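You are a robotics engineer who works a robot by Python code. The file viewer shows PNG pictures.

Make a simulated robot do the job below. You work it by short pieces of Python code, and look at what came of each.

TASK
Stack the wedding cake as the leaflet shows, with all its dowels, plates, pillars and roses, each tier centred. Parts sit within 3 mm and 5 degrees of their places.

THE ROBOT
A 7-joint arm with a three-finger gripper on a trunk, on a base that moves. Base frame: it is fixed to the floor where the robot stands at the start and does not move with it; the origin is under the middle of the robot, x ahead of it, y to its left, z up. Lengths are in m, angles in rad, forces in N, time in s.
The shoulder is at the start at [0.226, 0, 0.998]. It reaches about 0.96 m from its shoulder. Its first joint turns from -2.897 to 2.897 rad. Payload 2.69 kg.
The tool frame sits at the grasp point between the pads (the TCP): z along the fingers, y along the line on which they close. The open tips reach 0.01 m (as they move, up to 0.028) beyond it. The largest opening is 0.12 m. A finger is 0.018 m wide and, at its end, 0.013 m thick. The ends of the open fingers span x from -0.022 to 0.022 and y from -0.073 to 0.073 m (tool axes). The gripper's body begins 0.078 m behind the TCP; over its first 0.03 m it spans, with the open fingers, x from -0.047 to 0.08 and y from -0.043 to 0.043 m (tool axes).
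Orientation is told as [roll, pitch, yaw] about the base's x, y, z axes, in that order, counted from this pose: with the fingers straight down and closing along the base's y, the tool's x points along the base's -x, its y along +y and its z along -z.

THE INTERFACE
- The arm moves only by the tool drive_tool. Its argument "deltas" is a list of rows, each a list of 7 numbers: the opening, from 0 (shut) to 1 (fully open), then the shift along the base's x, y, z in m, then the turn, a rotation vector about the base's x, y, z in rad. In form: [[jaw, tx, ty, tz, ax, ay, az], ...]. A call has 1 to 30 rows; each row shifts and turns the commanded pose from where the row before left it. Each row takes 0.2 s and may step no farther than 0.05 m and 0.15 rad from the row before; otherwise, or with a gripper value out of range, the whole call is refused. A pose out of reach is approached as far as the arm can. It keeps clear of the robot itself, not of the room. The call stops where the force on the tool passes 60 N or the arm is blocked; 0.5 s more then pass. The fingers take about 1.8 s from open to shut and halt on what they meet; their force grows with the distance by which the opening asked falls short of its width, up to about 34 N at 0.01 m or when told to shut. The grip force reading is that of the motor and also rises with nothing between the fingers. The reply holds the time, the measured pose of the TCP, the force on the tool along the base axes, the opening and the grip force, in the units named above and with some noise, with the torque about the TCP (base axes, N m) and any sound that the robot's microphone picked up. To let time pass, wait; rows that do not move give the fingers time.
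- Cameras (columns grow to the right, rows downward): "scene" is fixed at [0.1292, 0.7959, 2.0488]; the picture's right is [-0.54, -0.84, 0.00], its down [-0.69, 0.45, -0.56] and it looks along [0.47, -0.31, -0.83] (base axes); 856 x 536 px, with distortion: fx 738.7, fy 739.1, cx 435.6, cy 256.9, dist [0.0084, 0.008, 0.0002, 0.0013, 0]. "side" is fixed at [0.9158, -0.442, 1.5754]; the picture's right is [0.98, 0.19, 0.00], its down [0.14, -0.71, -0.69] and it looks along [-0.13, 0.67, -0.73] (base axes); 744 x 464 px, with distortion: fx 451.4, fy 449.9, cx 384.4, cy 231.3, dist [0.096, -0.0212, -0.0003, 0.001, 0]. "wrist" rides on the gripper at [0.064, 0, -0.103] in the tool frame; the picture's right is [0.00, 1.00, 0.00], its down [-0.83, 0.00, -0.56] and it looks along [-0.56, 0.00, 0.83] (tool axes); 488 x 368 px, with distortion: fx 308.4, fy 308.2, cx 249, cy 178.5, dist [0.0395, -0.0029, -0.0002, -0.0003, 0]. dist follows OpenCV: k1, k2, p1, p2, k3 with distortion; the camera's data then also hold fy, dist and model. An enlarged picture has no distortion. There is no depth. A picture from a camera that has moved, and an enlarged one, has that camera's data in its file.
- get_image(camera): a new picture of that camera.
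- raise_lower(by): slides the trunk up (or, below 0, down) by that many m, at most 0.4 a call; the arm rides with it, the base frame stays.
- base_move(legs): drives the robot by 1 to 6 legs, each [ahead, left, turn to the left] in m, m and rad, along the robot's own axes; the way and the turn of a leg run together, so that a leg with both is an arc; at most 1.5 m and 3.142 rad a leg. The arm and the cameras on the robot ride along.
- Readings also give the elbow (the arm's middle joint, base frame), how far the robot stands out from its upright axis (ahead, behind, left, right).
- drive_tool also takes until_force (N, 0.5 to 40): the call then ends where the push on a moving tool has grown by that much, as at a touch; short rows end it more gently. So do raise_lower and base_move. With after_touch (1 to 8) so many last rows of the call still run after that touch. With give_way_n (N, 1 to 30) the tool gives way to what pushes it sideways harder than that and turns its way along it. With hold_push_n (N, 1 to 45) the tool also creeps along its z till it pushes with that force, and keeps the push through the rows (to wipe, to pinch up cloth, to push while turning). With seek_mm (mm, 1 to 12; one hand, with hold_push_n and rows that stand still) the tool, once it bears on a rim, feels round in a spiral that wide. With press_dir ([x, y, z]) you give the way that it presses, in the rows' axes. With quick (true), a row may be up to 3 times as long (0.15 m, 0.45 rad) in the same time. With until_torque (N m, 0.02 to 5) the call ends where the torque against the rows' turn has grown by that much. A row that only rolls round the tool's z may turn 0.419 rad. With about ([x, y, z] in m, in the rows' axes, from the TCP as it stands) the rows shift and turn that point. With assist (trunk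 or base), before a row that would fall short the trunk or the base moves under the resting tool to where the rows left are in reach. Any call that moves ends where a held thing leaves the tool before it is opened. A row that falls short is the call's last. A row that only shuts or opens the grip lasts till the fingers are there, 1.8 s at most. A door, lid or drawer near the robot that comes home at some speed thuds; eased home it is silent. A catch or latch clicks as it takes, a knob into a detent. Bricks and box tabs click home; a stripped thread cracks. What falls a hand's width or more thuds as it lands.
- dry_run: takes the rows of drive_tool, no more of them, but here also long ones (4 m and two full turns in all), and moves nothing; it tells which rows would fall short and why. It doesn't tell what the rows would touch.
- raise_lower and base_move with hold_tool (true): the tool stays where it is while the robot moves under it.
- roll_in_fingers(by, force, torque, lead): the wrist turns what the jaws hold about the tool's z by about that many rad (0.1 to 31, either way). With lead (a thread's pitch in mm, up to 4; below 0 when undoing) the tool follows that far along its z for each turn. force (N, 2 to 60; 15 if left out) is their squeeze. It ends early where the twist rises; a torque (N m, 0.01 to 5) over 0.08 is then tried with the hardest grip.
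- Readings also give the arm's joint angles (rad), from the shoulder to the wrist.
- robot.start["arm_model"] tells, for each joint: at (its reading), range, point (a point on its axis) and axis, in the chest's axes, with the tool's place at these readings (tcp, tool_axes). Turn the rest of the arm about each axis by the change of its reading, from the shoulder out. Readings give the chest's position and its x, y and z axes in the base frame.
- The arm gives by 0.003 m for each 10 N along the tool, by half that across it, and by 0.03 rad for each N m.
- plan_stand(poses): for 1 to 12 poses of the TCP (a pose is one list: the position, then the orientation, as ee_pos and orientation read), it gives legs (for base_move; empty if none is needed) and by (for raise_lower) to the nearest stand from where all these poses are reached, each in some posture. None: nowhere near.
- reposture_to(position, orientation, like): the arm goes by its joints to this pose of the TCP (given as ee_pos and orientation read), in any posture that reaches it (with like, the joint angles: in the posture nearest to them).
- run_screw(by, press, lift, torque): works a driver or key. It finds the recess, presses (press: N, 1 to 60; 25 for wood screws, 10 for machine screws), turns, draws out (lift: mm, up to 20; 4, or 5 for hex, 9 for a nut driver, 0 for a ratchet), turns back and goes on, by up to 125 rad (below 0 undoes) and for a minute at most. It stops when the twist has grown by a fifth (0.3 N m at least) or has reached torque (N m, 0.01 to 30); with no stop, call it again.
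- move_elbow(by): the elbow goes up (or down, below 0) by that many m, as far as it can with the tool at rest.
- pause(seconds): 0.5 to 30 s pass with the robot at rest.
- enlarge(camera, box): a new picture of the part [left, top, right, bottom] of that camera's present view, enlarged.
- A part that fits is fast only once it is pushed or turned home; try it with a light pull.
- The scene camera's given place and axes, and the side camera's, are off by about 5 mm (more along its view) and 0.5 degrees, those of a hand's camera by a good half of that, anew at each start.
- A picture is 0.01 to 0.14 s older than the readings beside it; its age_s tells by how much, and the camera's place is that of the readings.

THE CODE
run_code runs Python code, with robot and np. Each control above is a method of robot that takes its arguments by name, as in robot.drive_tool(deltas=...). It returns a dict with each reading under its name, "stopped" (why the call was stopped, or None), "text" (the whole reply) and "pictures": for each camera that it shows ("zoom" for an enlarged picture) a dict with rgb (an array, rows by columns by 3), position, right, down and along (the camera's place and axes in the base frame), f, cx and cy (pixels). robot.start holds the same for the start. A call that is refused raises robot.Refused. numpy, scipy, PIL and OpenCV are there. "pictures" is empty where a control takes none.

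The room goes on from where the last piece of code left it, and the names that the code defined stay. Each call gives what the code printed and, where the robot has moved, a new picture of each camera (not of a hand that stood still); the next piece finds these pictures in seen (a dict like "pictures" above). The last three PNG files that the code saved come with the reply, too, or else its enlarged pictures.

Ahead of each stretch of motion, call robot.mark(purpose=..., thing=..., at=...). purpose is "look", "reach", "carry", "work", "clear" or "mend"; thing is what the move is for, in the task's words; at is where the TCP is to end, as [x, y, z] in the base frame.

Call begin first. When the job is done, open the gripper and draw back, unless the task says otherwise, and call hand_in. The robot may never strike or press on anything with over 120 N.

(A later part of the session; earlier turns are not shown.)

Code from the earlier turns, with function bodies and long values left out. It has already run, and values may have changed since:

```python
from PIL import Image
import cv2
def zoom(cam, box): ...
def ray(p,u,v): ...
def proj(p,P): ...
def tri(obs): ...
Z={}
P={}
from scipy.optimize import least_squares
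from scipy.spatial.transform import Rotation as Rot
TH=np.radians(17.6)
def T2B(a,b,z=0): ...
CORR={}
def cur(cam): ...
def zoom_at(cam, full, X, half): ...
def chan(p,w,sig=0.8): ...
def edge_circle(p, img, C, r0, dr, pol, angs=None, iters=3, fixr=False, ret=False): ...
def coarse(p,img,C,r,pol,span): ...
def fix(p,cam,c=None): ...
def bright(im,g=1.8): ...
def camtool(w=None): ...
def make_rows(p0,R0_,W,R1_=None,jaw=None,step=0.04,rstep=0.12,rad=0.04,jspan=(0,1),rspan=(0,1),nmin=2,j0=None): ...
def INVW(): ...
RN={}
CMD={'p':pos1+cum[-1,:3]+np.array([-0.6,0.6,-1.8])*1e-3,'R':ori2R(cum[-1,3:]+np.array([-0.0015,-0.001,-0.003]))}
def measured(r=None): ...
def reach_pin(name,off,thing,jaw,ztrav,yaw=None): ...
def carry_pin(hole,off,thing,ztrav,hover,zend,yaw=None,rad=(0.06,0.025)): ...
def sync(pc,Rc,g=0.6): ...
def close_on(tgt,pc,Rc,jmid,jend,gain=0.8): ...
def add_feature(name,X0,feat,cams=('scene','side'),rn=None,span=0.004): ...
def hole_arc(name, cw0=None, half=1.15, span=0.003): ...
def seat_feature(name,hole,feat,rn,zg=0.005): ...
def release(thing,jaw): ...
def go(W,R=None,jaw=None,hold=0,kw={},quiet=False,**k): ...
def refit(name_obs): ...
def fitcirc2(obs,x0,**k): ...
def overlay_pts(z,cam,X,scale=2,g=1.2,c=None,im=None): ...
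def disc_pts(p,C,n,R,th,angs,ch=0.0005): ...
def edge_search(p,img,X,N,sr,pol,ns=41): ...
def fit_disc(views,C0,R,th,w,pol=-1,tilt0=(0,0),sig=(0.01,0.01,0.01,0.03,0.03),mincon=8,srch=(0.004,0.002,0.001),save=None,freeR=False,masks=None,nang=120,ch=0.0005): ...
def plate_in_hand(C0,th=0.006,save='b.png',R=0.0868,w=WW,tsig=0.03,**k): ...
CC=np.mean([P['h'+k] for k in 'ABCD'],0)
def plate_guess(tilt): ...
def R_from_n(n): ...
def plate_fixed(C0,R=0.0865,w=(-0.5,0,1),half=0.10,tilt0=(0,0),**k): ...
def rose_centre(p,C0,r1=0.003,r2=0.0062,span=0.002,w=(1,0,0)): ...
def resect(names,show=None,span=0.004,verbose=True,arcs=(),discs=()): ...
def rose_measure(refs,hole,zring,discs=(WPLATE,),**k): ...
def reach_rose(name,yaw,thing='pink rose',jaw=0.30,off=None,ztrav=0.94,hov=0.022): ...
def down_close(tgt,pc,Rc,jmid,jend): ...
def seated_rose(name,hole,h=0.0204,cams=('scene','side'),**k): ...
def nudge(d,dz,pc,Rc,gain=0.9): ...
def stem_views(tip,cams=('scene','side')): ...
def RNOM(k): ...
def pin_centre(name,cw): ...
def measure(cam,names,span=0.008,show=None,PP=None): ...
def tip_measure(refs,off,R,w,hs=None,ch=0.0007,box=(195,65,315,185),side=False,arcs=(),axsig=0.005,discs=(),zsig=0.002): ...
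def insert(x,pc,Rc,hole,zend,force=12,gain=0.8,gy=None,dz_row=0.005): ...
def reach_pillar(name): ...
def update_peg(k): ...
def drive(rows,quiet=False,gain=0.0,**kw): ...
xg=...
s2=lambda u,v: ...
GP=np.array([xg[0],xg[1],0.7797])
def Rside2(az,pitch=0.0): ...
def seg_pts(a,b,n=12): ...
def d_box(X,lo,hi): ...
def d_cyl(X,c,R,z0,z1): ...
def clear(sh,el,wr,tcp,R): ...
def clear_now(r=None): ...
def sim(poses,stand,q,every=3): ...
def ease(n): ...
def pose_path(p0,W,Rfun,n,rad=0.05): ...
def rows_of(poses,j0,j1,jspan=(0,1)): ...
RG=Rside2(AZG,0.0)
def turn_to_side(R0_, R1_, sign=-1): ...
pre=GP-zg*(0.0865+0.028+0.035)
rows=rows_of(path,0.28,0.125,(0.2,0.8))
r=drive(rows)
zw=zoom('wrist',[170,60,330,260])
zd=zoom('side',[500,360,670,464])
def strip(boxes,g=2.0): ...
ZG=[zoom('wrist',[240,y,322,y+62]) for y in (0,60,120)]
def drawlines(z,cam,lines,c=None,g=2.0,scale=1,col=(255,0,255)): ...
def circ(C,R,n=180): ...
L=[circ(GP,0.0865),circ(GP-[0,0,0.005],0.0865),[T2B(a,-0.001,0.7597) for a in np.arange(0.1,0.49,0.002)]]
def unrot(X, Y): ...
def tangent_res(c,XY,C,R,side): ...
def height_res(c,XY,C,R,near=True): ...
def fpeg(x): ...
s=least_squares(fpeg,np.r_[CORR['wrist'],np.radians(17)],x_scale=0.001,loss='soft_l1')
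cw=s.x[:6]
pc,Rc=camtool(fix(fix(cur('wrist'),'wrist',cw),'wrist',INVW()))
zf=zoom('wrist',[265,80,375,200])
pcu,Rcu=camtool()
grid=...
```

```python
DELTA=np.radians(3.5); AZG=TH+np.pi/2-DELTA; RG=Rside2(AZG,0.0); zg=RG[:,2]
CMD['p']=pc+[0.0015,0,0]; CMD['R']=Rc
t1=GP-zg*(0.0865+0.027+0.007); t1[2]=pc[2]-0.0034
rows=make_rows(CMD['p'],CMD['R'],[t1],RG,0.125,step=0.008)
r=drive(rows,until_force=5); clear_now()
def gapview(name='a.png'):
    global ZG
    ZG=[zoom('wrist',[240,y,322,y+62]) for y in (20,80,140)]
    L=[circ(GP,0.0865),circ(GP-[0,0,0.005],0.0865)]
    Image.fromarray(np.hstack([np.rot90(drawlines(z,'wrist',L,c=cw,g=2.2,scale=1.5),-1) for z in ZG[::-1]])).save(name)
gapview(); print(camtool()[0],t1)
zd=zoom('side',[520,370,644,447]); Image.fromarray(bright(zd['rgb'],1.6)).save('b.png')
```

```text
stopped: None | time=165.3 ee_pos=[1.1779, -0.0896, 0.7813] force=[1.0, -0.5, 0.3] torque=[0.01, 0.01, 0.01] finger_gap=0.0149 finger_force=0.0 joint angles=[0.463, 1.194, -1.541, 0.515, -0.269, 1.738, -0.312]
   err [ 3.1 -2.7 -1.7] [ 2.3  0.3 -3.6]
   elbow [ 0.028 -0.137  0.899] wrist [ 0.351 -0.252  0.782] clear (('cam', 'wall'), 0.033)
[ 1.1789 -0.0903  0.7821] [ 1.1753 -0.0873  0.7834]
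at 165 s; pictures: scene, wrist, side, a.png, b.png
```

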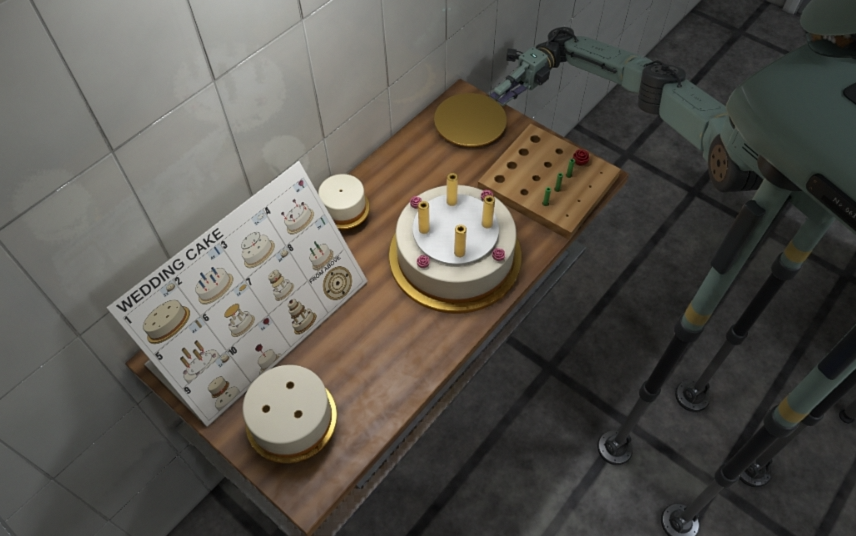

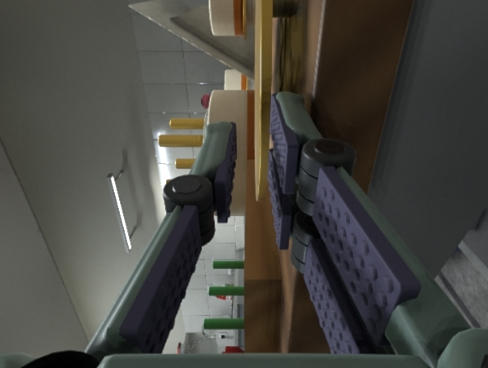

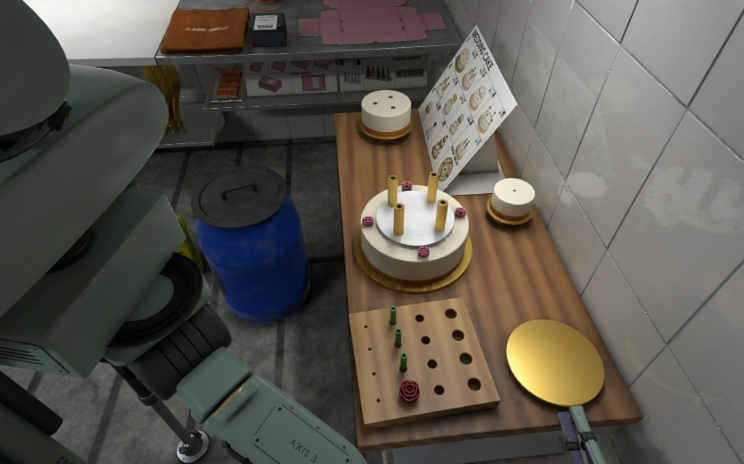

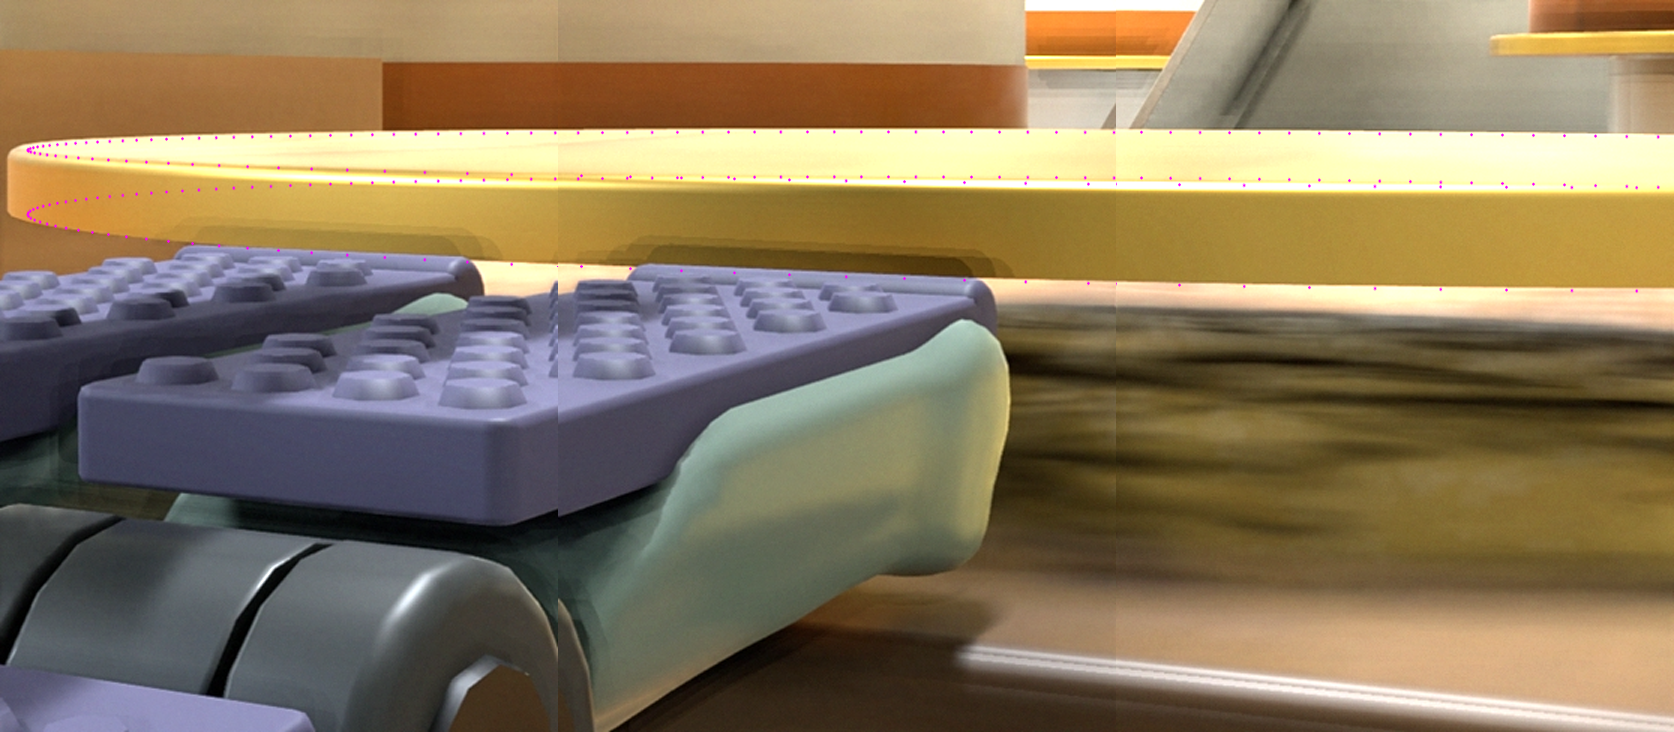

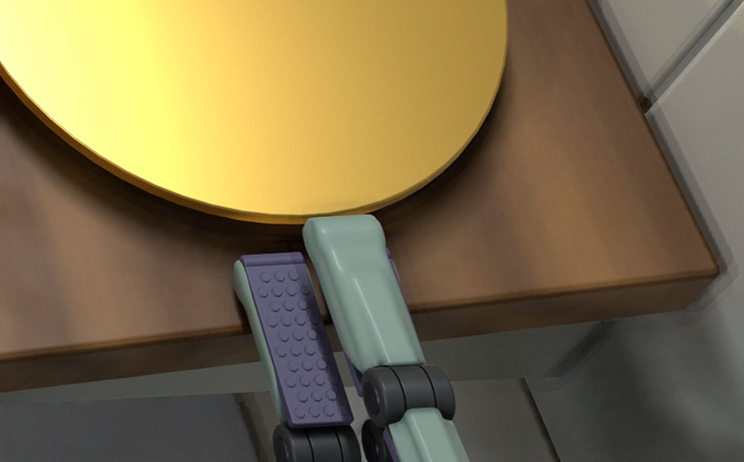

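```python
st=zg*0.0022
r=drive([[0.154,*map(float,st),0,0,0]]*3,until_force=5)
gapview(); print(camtool()[0])
```

```text
stopped: stopped in row 3: the force on the tool changed by as much as was asked; the commanded pose now lies on the row's line, as far along as the tool got | time=166.6 ee_pos=[1.1781, -0.0887, 0.7821] force=[1.6, -1.8, 1.3] torque=[-0.08, -0.01, 0.0] finger_gap=0.0189 finger_force=0.0 joint angles=[0.468, 1.192, -1.539, 0.529, -0.272, 1.73, -0.309]
   err [ 4.4 -7.3 -1.3] [ 1.8 -1.  -5. ]
[ 1.1782 -0.0877  0.7821]
at 167 s; pictures: scene, wrist, side, a.png
```

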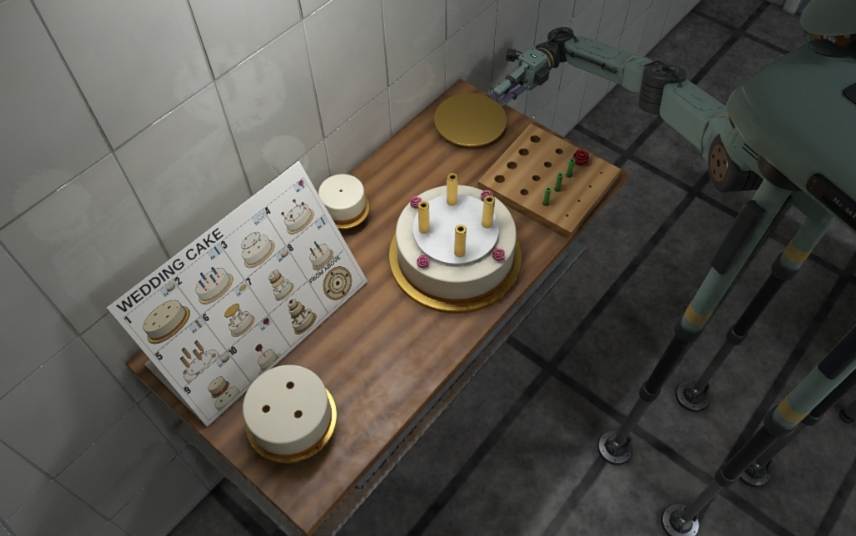

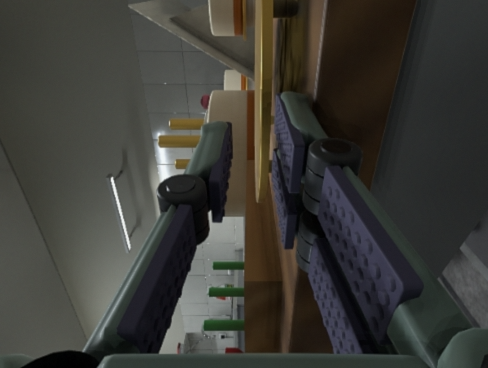

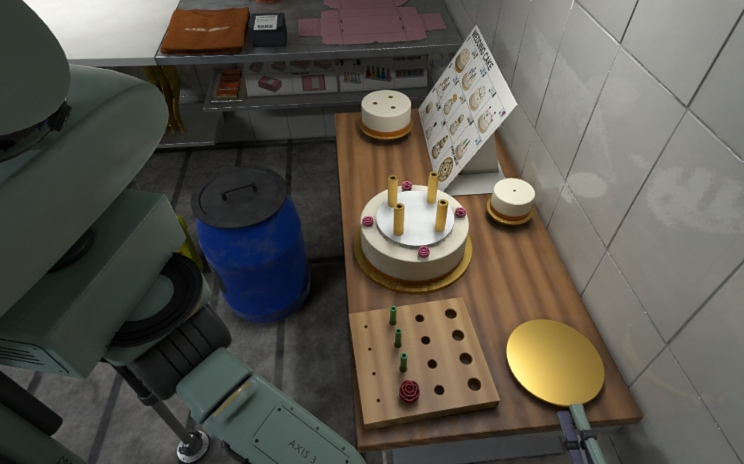

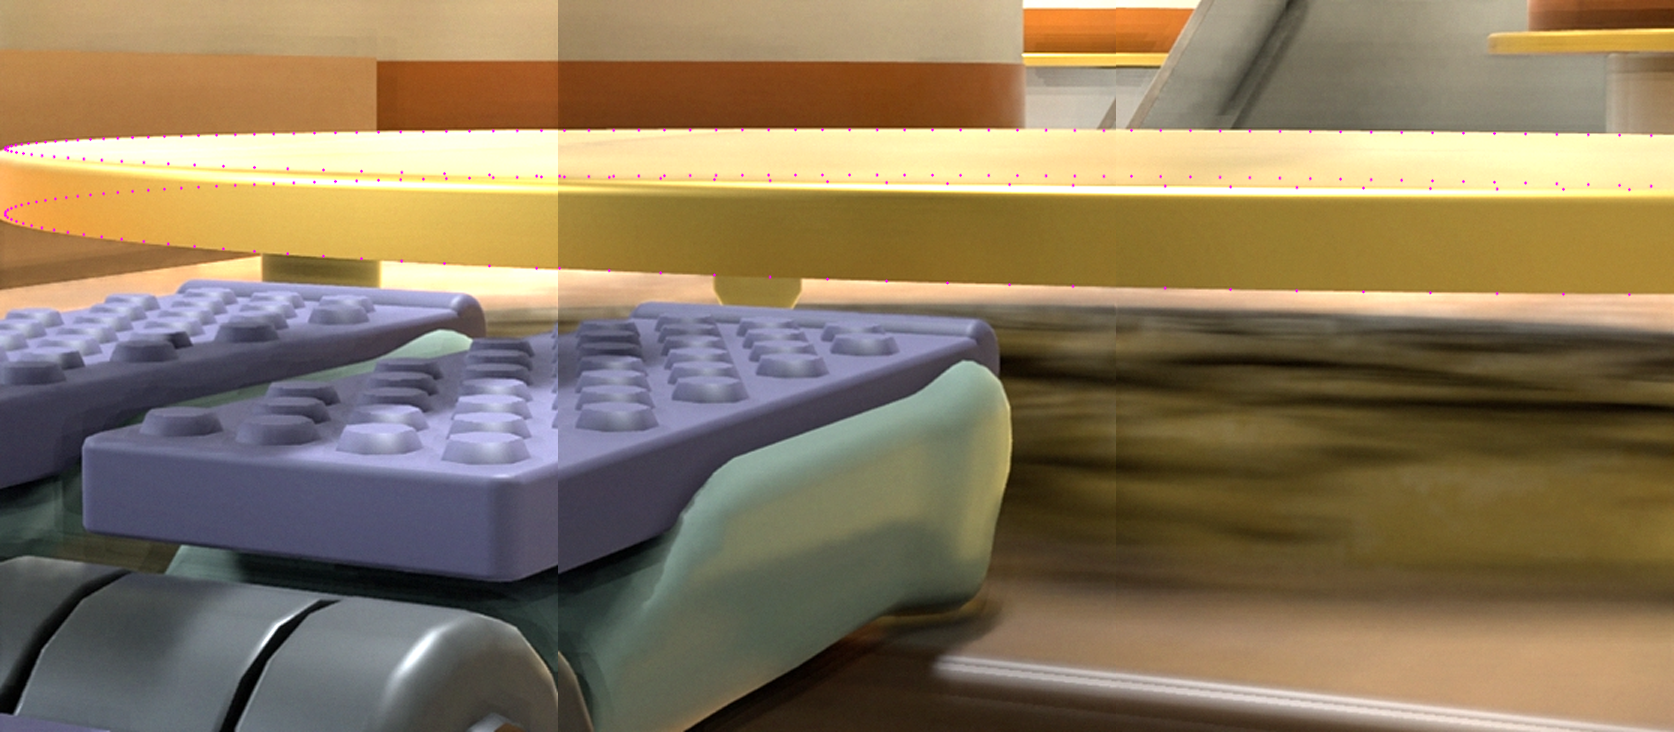

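```python
def tool_cw(cw): return camtool(fix(fix(cur('wrist'),'wrist',cw),'wrist',INVW()))
pc,Rc=tool_cw(cw); t=Rc.T@(GP-pc); print(pc,t,'tip to rim',t[2]-0.0865-0.0275)
CMD['p']=pc.copy()
j=0.154; st=zg*0.003
r=drive([[j,float(st[0]*0.3),float(st[1]*0.3),0.0004,0,0,0]]+[[j,*map(float,st),0,0,0]]*3,until_force=6)
gapview(); pc,Rc=tool_cw(cw); t=Rc.T@(GP-pc); print(pc,t,'tip to rim',t[2]-0.0865-0.0275)
```

```text
[ 1.1726 -0.0868  0.7841] [0.0016 0.0046 0.1194] tip to rim 0.005385124333246404
stopped: stopped in row 4: the force on the tool changed by as much as was asked; the commanded pose now lies on the row's line, as far along as the tool got | time=167.8 ee_pos=[1.1768, -0.0863, 0.7833] force=[1.0, 1.1, 2.2] torque=[0.02, 0.02, 0.0] finger_gap=0.0183 finger_force=0.0 joint angles=[0.459, 1.194, -1.538, 0.52, -0.276, 1.738, -0.309]
   err [ 7.2 -9.2 -1.4] [-0.2  1.6 10.7]
[ 1.1724 -0.0856  0.7849] [0.0028 0.0055 0.1181] tip to rim 0.004131105615198399
at 168 s; pictures: scene, wrist, side, a.png
```

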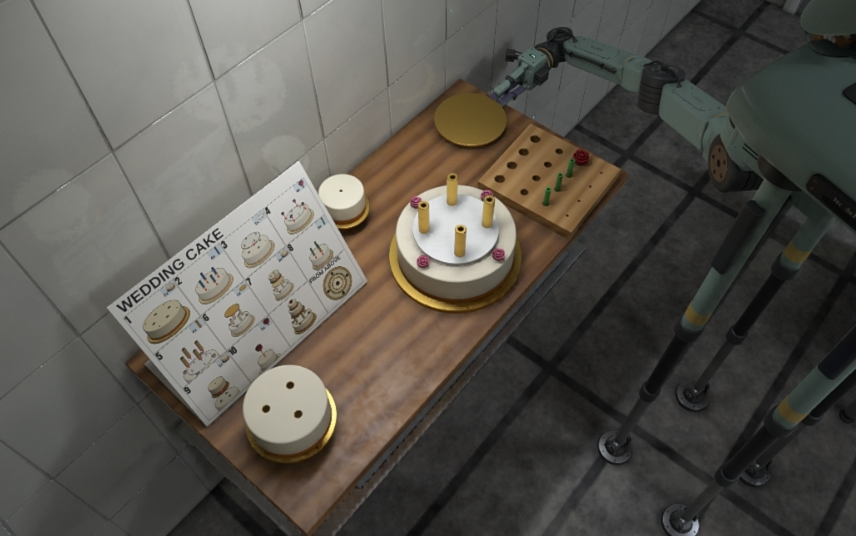

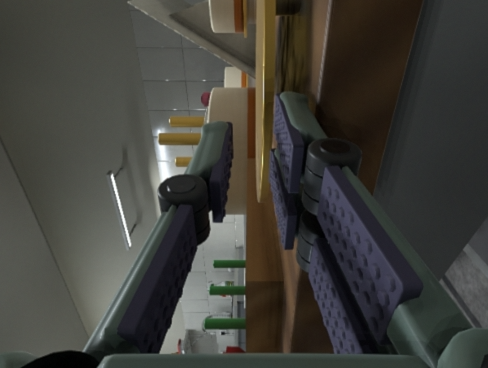

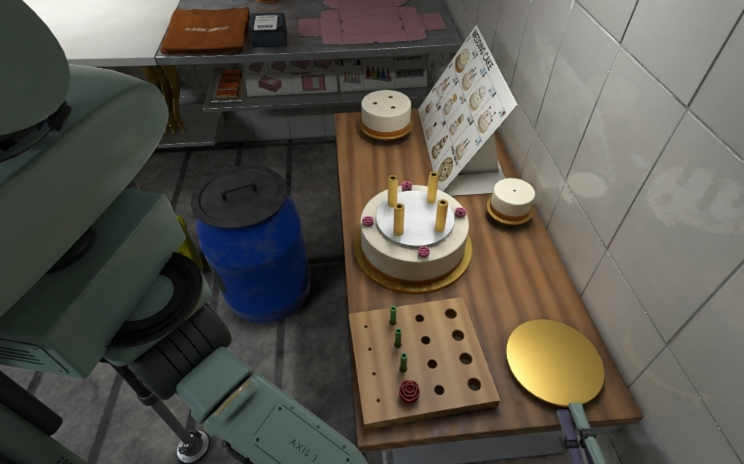

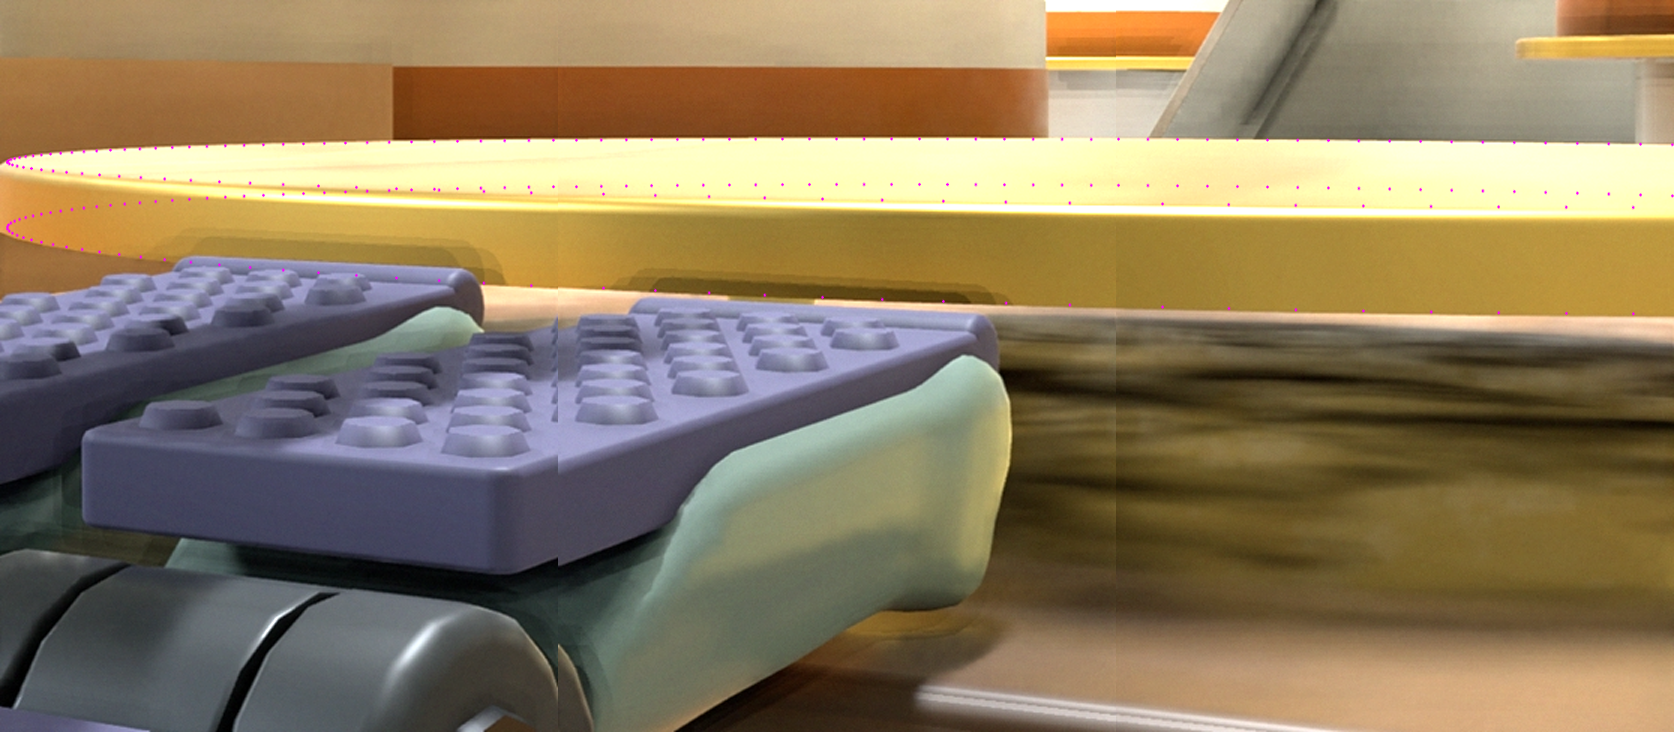

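```python
PITCH=0.148
pc,Rc=tool_cw(cw); CMD['p']=pc.copy(); CMD['R']=Rc.copy()
piv_t=np.array([0,0.0009+0.0092+0.013,0.0265]); piv=pc+Rc@piv_t; print('tip back',piv)
R1_=Rside2(AZG,PITCH); rv=Rot.from_matrix(R1_@Rc.T).as_rotvec(); n=5; u=ease(n)
piv1=piv-zg*0.001; piv1[2]=0.7612
poses=[]
for t in u:
    Rt=Rot.from_rotvec(rv*t).as_matrix()@Rc; poses.append((piv+(piv1-piv)*t**2-Rt@piv_t,Rt))
r=drive(rows_of(poses,0.154,0.154),until_force=8); clear_now()
def gapview2(name='a.png',box=(205,20,330,215),c=None):
    z=zoom('wrist',list(box)); Z['gap']=z
    L=[circ(GP,0.0865),circ(GP-[0,0,0.005],0.0865),[T2B(a,-0.001,0.760) for a in np.arange(0.1,0.49,0.002)]]
    zs=[zoom('wrist',[225,y,325,y+76]) for y in (40,115)]; Z['gaps']=zs
    Image.fromarray(np.hstack([np.rot90(drawlines(z,'wrist',L,c=cw if c is None else c,g=2.2,scale=2),-1) for z in zs[::-1]])).save(name)
gapview2(); pc,Rc=tool_cw(cw); print('tip back',pc+Rc@piv_t,'to rim',np.linalg.norm((pc+Rc@[0,0.01,0.0275]-GP)[:2])-0.0865,Rot.from_matrix(Rc@R1_.T).as_rotvec())
```

```text
tip back [ 1.1659 -0.0599  0.7619]
stopped: None | time=169.3 ee_pos=[1.1772, -0.085, 0.7858] force=[-0.1, -1.0, 0.4] torque=[0.0, -0.02, 0.0] finger_gap=0.0189 finger_force=0.0 joint angles=[0.559, 1.253, -1.595, 0.726, -0.361, 1.593, -0.251]
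   err [ 5.1 -2.1 -1.4] [-4.   1.4 -1.3]
   elbow [ 0.011 -0.166  0.917] wrist [ 0.351 -0.244  0.821] clear (('cam', 'wall'), 0.033)
tip back [ 1.1652 -0.0619  0.7621] to rim 0.004020279365393398 [-0.0028 -0.0003 -0.0034]
at 169 s; pictures: scene, wrist, side, a.png
```

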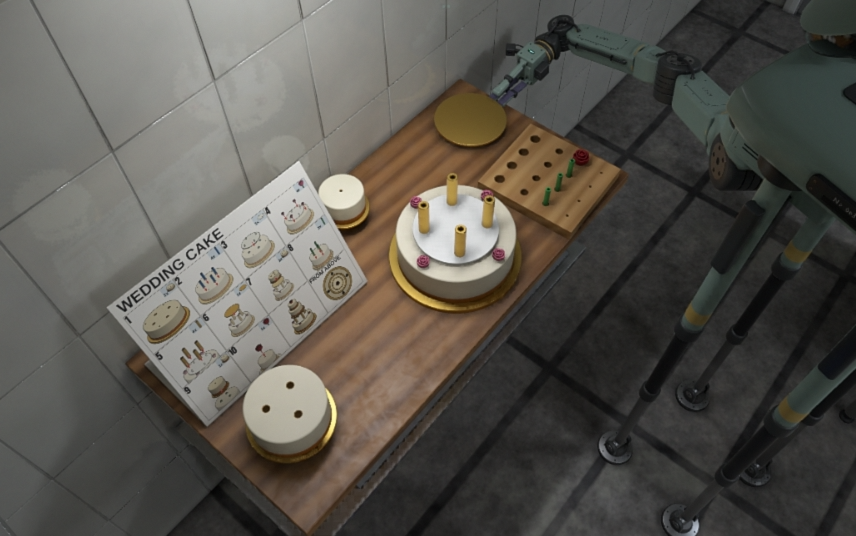

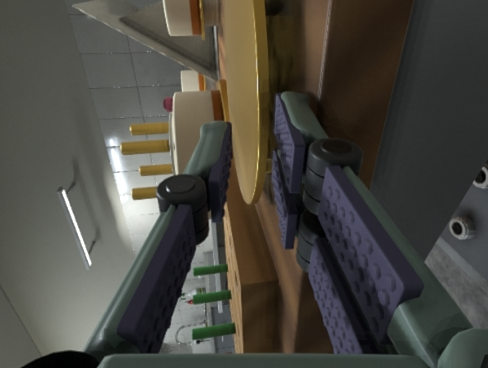

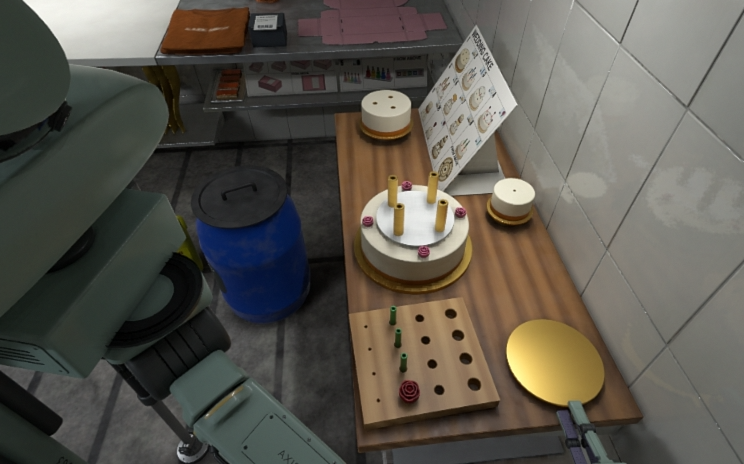

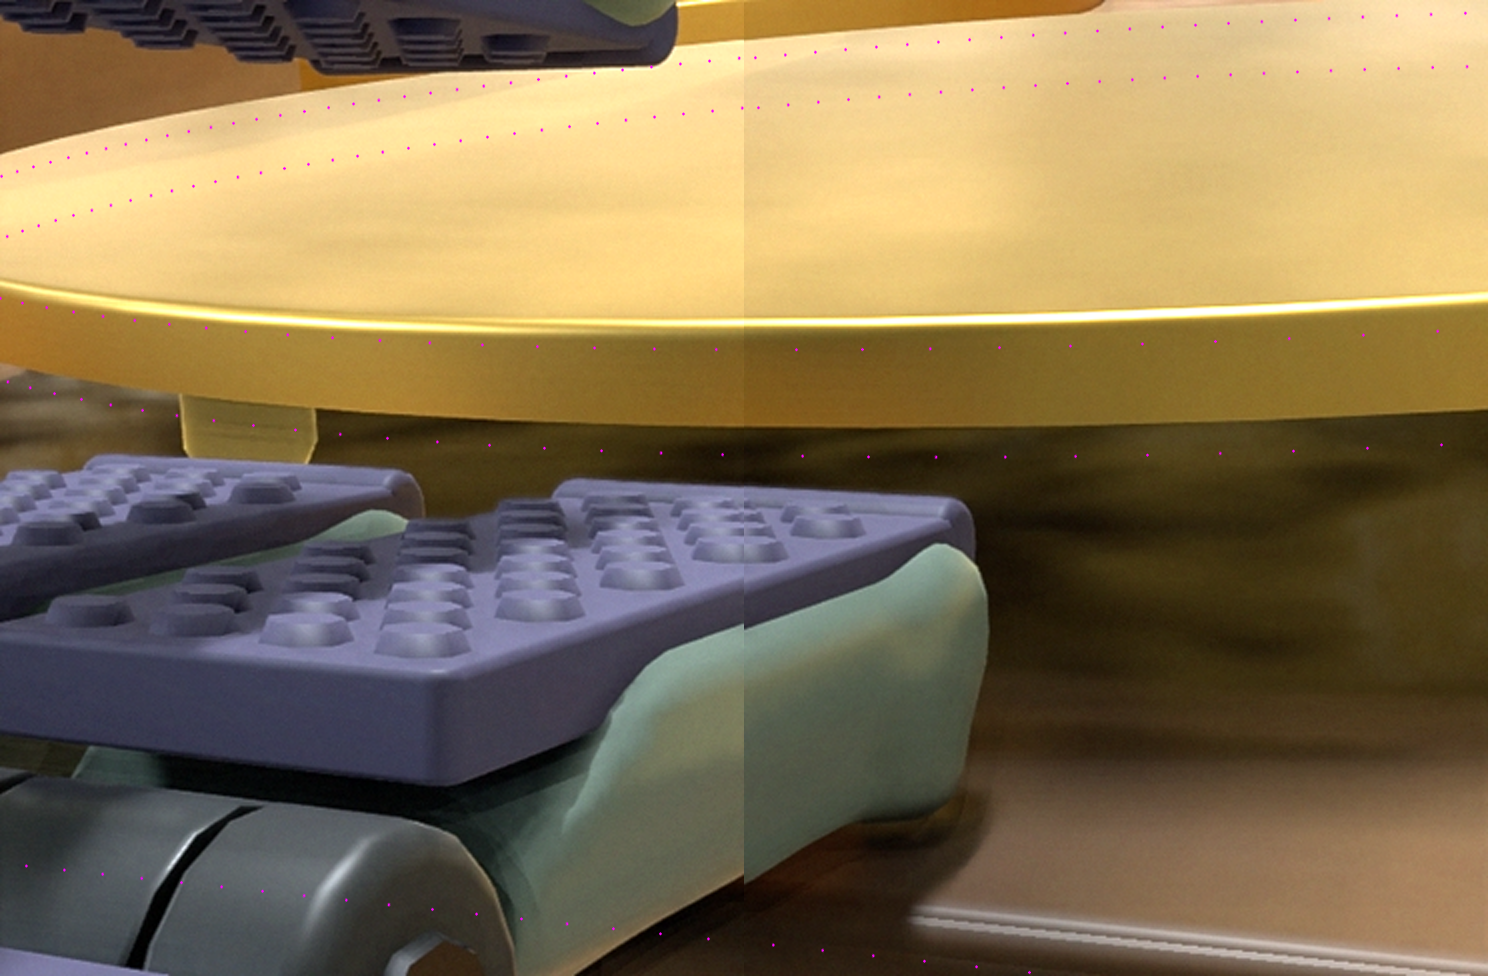

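```python
st=zg*0.003
r=drive([[0.154,*map(float,st),0,0,0]]*5,until_force=6)
gapview2(); pc,Rc=tool_cw(cw); print('tip back',pc+Rc@piv_t,'to rim',np.linalg.norm((pc+Rc@[0,0.01,0.0275]-GP)[:2])-0.0865)
def gold_fixed(C0,tilt0=(0,0),half=0.10,save='b.png'):
    zs=zoom_at('scene',fix(cur('scene'),'scene'),np.array(C0),half); zd=zoom_at('side',fix(cur('side'),'side'),np.array(C0),half)
    vs=[fix(zs,'scene'),fix(zd,'side')]
    xp,e,sd=fit_disc(vs,C0,0.0861,0.0005,(0.3,1,-0.8),sig=(.01,.01,.01,0.03,0.03),tilt0=tilt0,ch=0.0002,save=save,srch=(0.004,0.002,0.001),mincon=4)
    print('gold',xp,round(e,2)); return xp,vs
xq,vs=gold_fixed(GP); print((xq[:3]-xg[:3])*1e3)
```

```text
stopped: None | time=170.8 ee_pos=[1.173, -0.0698, 0.7855] force=[0.1, 0.5, -0.1] torque=[-0.01, -0.01, 0.0] finger_gap=0.0189 finger_force=0.0 joint angles=[0.559, 1.248, -1.593, 0.77, -0.367, 1.553, -0.241]
   err [ 0.6  1.  -1.2] [-0.3 -1.5  3. ]
tip back [ 1.1633 -0.0461  0.7599] to rim -0.0118698038244313
gold [ 1.146   0.0296  0.7796 -0.0017  0.0033  0.0861] 0.11
[0.0278 0.0555 0.0022]
at 171 s; pictures: scene, wrist, side, a.png, b.png
```

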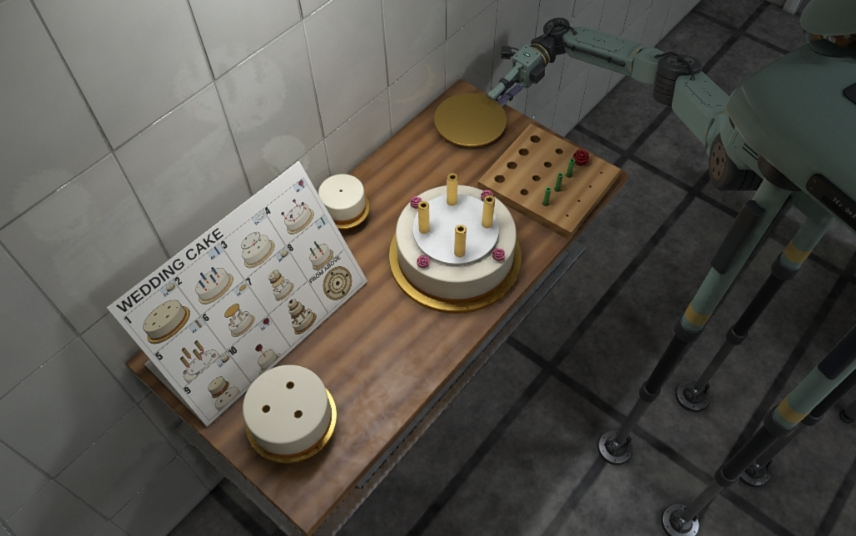

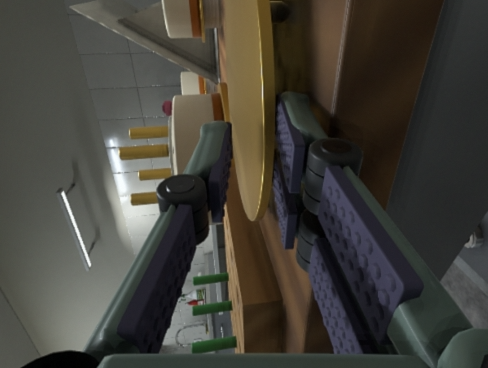

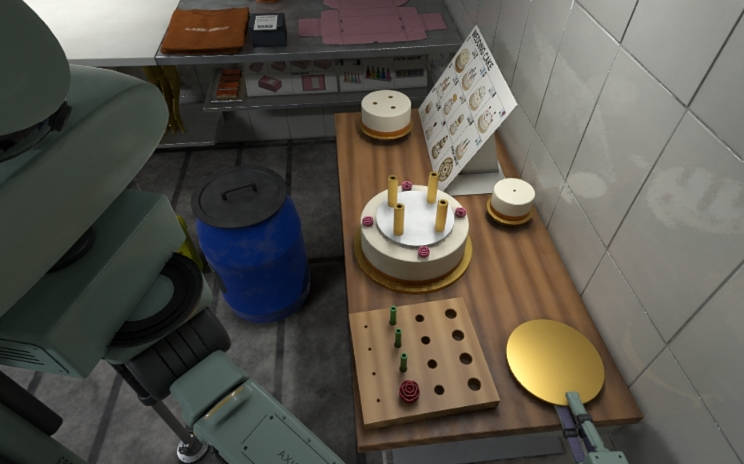

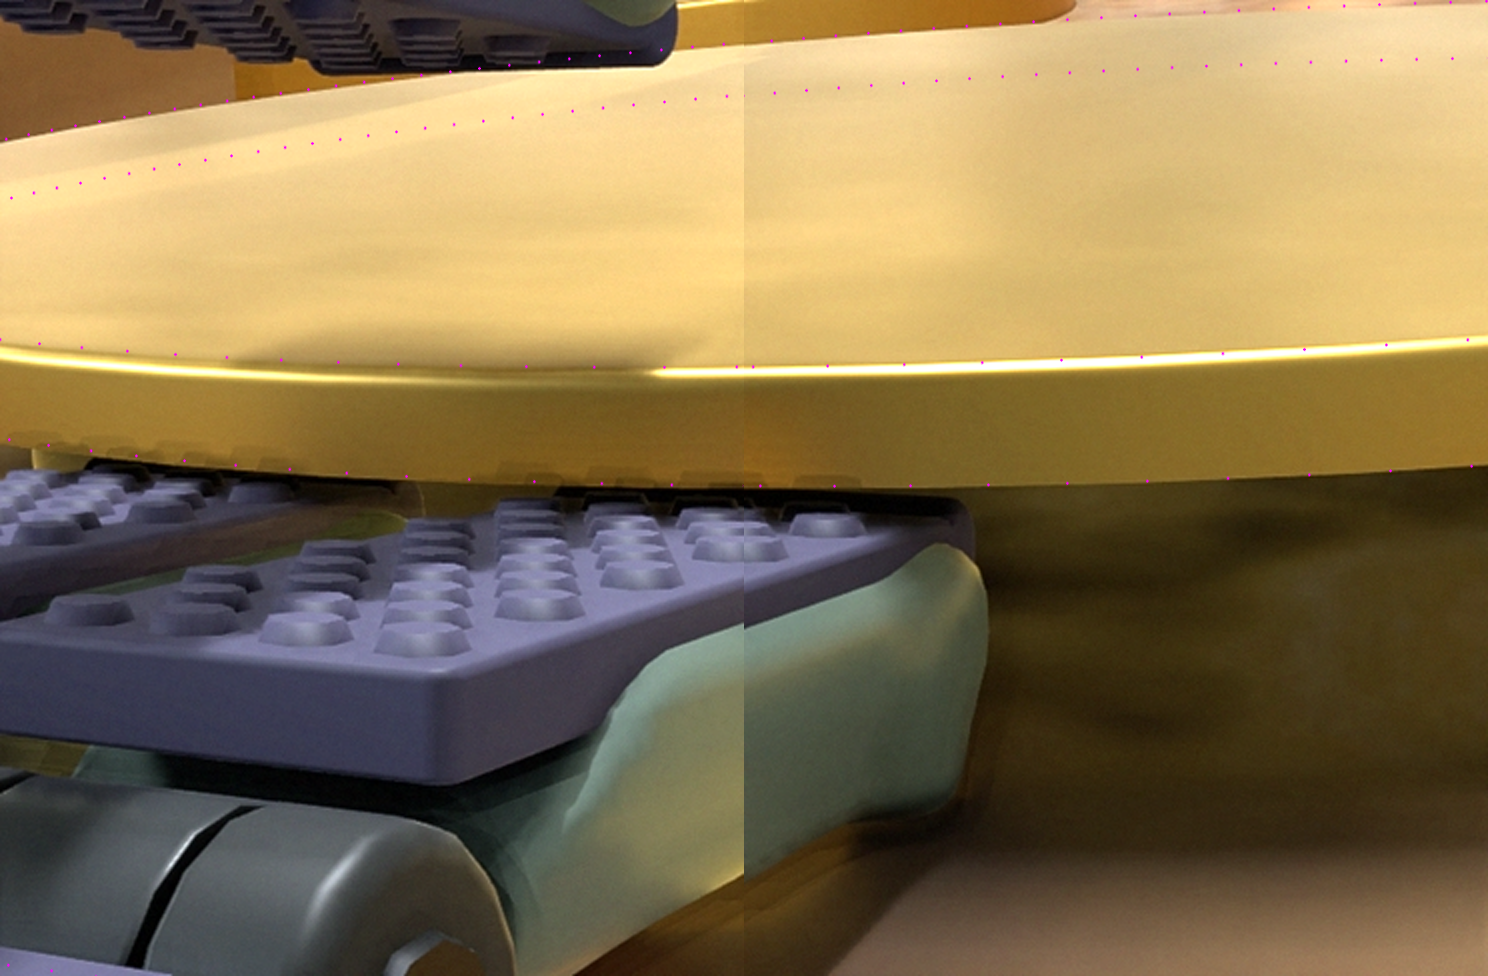

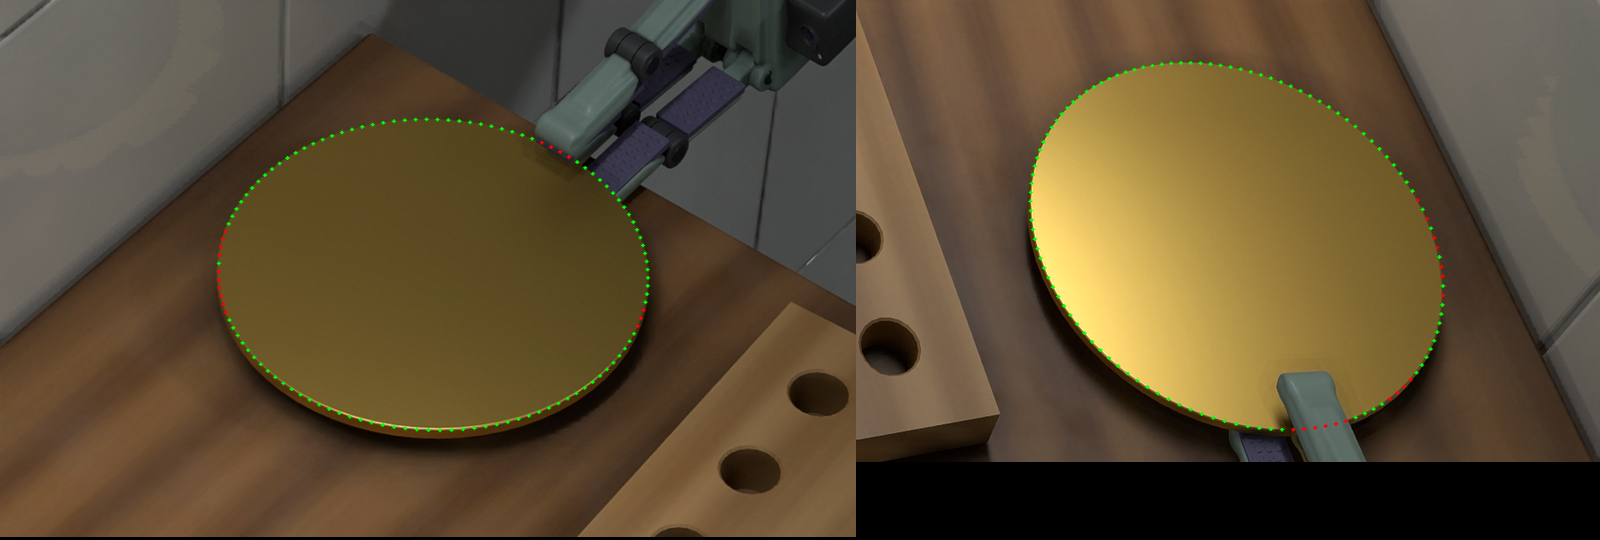

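```python
CMD['p']=pc.copy(); CMD['R']=Rc.copy()
st=zg*0.002
r=drive([[0.154,*map(float,st),0,0,0]]*2,until_force=6)
xq,vs=gold_fixed(GP); print((xq[:3]-xg[:3])*1e3)
pv=np.array([0,0.0009,0.02])
def rot_about(pv,R1_,shift,n,j0,j1):
    R0_=CMD['R']; piv=CMD['p']+R0_@pv; rv=Rot.from_matrix(R1_@R0_.T).as_rotvec(); poses=[]
    for t in ease(n):
        Rt=Rot.from_rotvec(rv*t).as_matrix()@R0_; poses.append((piv+np.array(shift)*t-Rt@pv,Rt))
    return rows_of(poses,j0,j1)
rows=[[0.07,0,0,0,0,0,0]]+rot_about(pv,Rside2(AZG,0.055),[0,0,0],3,0.07,0.07)+[[0.0,0,0,0,0,0,0]]
r=drive(rows)
gapview2()
xq,vs=gold_fixed(GP+[0,0,0.002],tilt0=0.05*zg[:2]); print((xq[:3]-xg[:3])*1e3)
```

```text
stopped: None | time=171.5 ee_pos=[1.1738, -0.0668, 0.7858] force=[0.7, 1.0, -0.1] torque=[0.03, -0.01, 0.0] finger_gap=0.0189 finger_force=0.1 joint angles=[0.562, 1.246, -1.593, 0.782, -0.367, 1.543, -0.237]
   err [ 5.8 -2.4 -1.8] [-0.6  2.9  0.3]
gold [ 1.146   0.0296  0.7796 -0.0019  0.0034  0.0861] 0.11
[0.038  0.0569 0.0001]
stopped: None | time=173.5 ee_pos=[1.1725, -0.0656, 0.7835] force=[-0.5, 0.0, 0.6] torque=[0.0, -0.03, -0.02] finger_gap=0.0053 finger_force=32.7 joint angles=[0.522, 1.201, -1.555, 0.695, -0.321, 1.609, -0.274]
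   err [-0.7  0.7  0.6] [ 0.6 -3.3  0.9]
gold [ 1.1456  0.0307  0.7819 -0.0121  0.0467  0.0861] 0.11
[-0.3756  1.1593  2.2477]
at 174 s; pictures: scene, wrist, side, a.png, b.png
```

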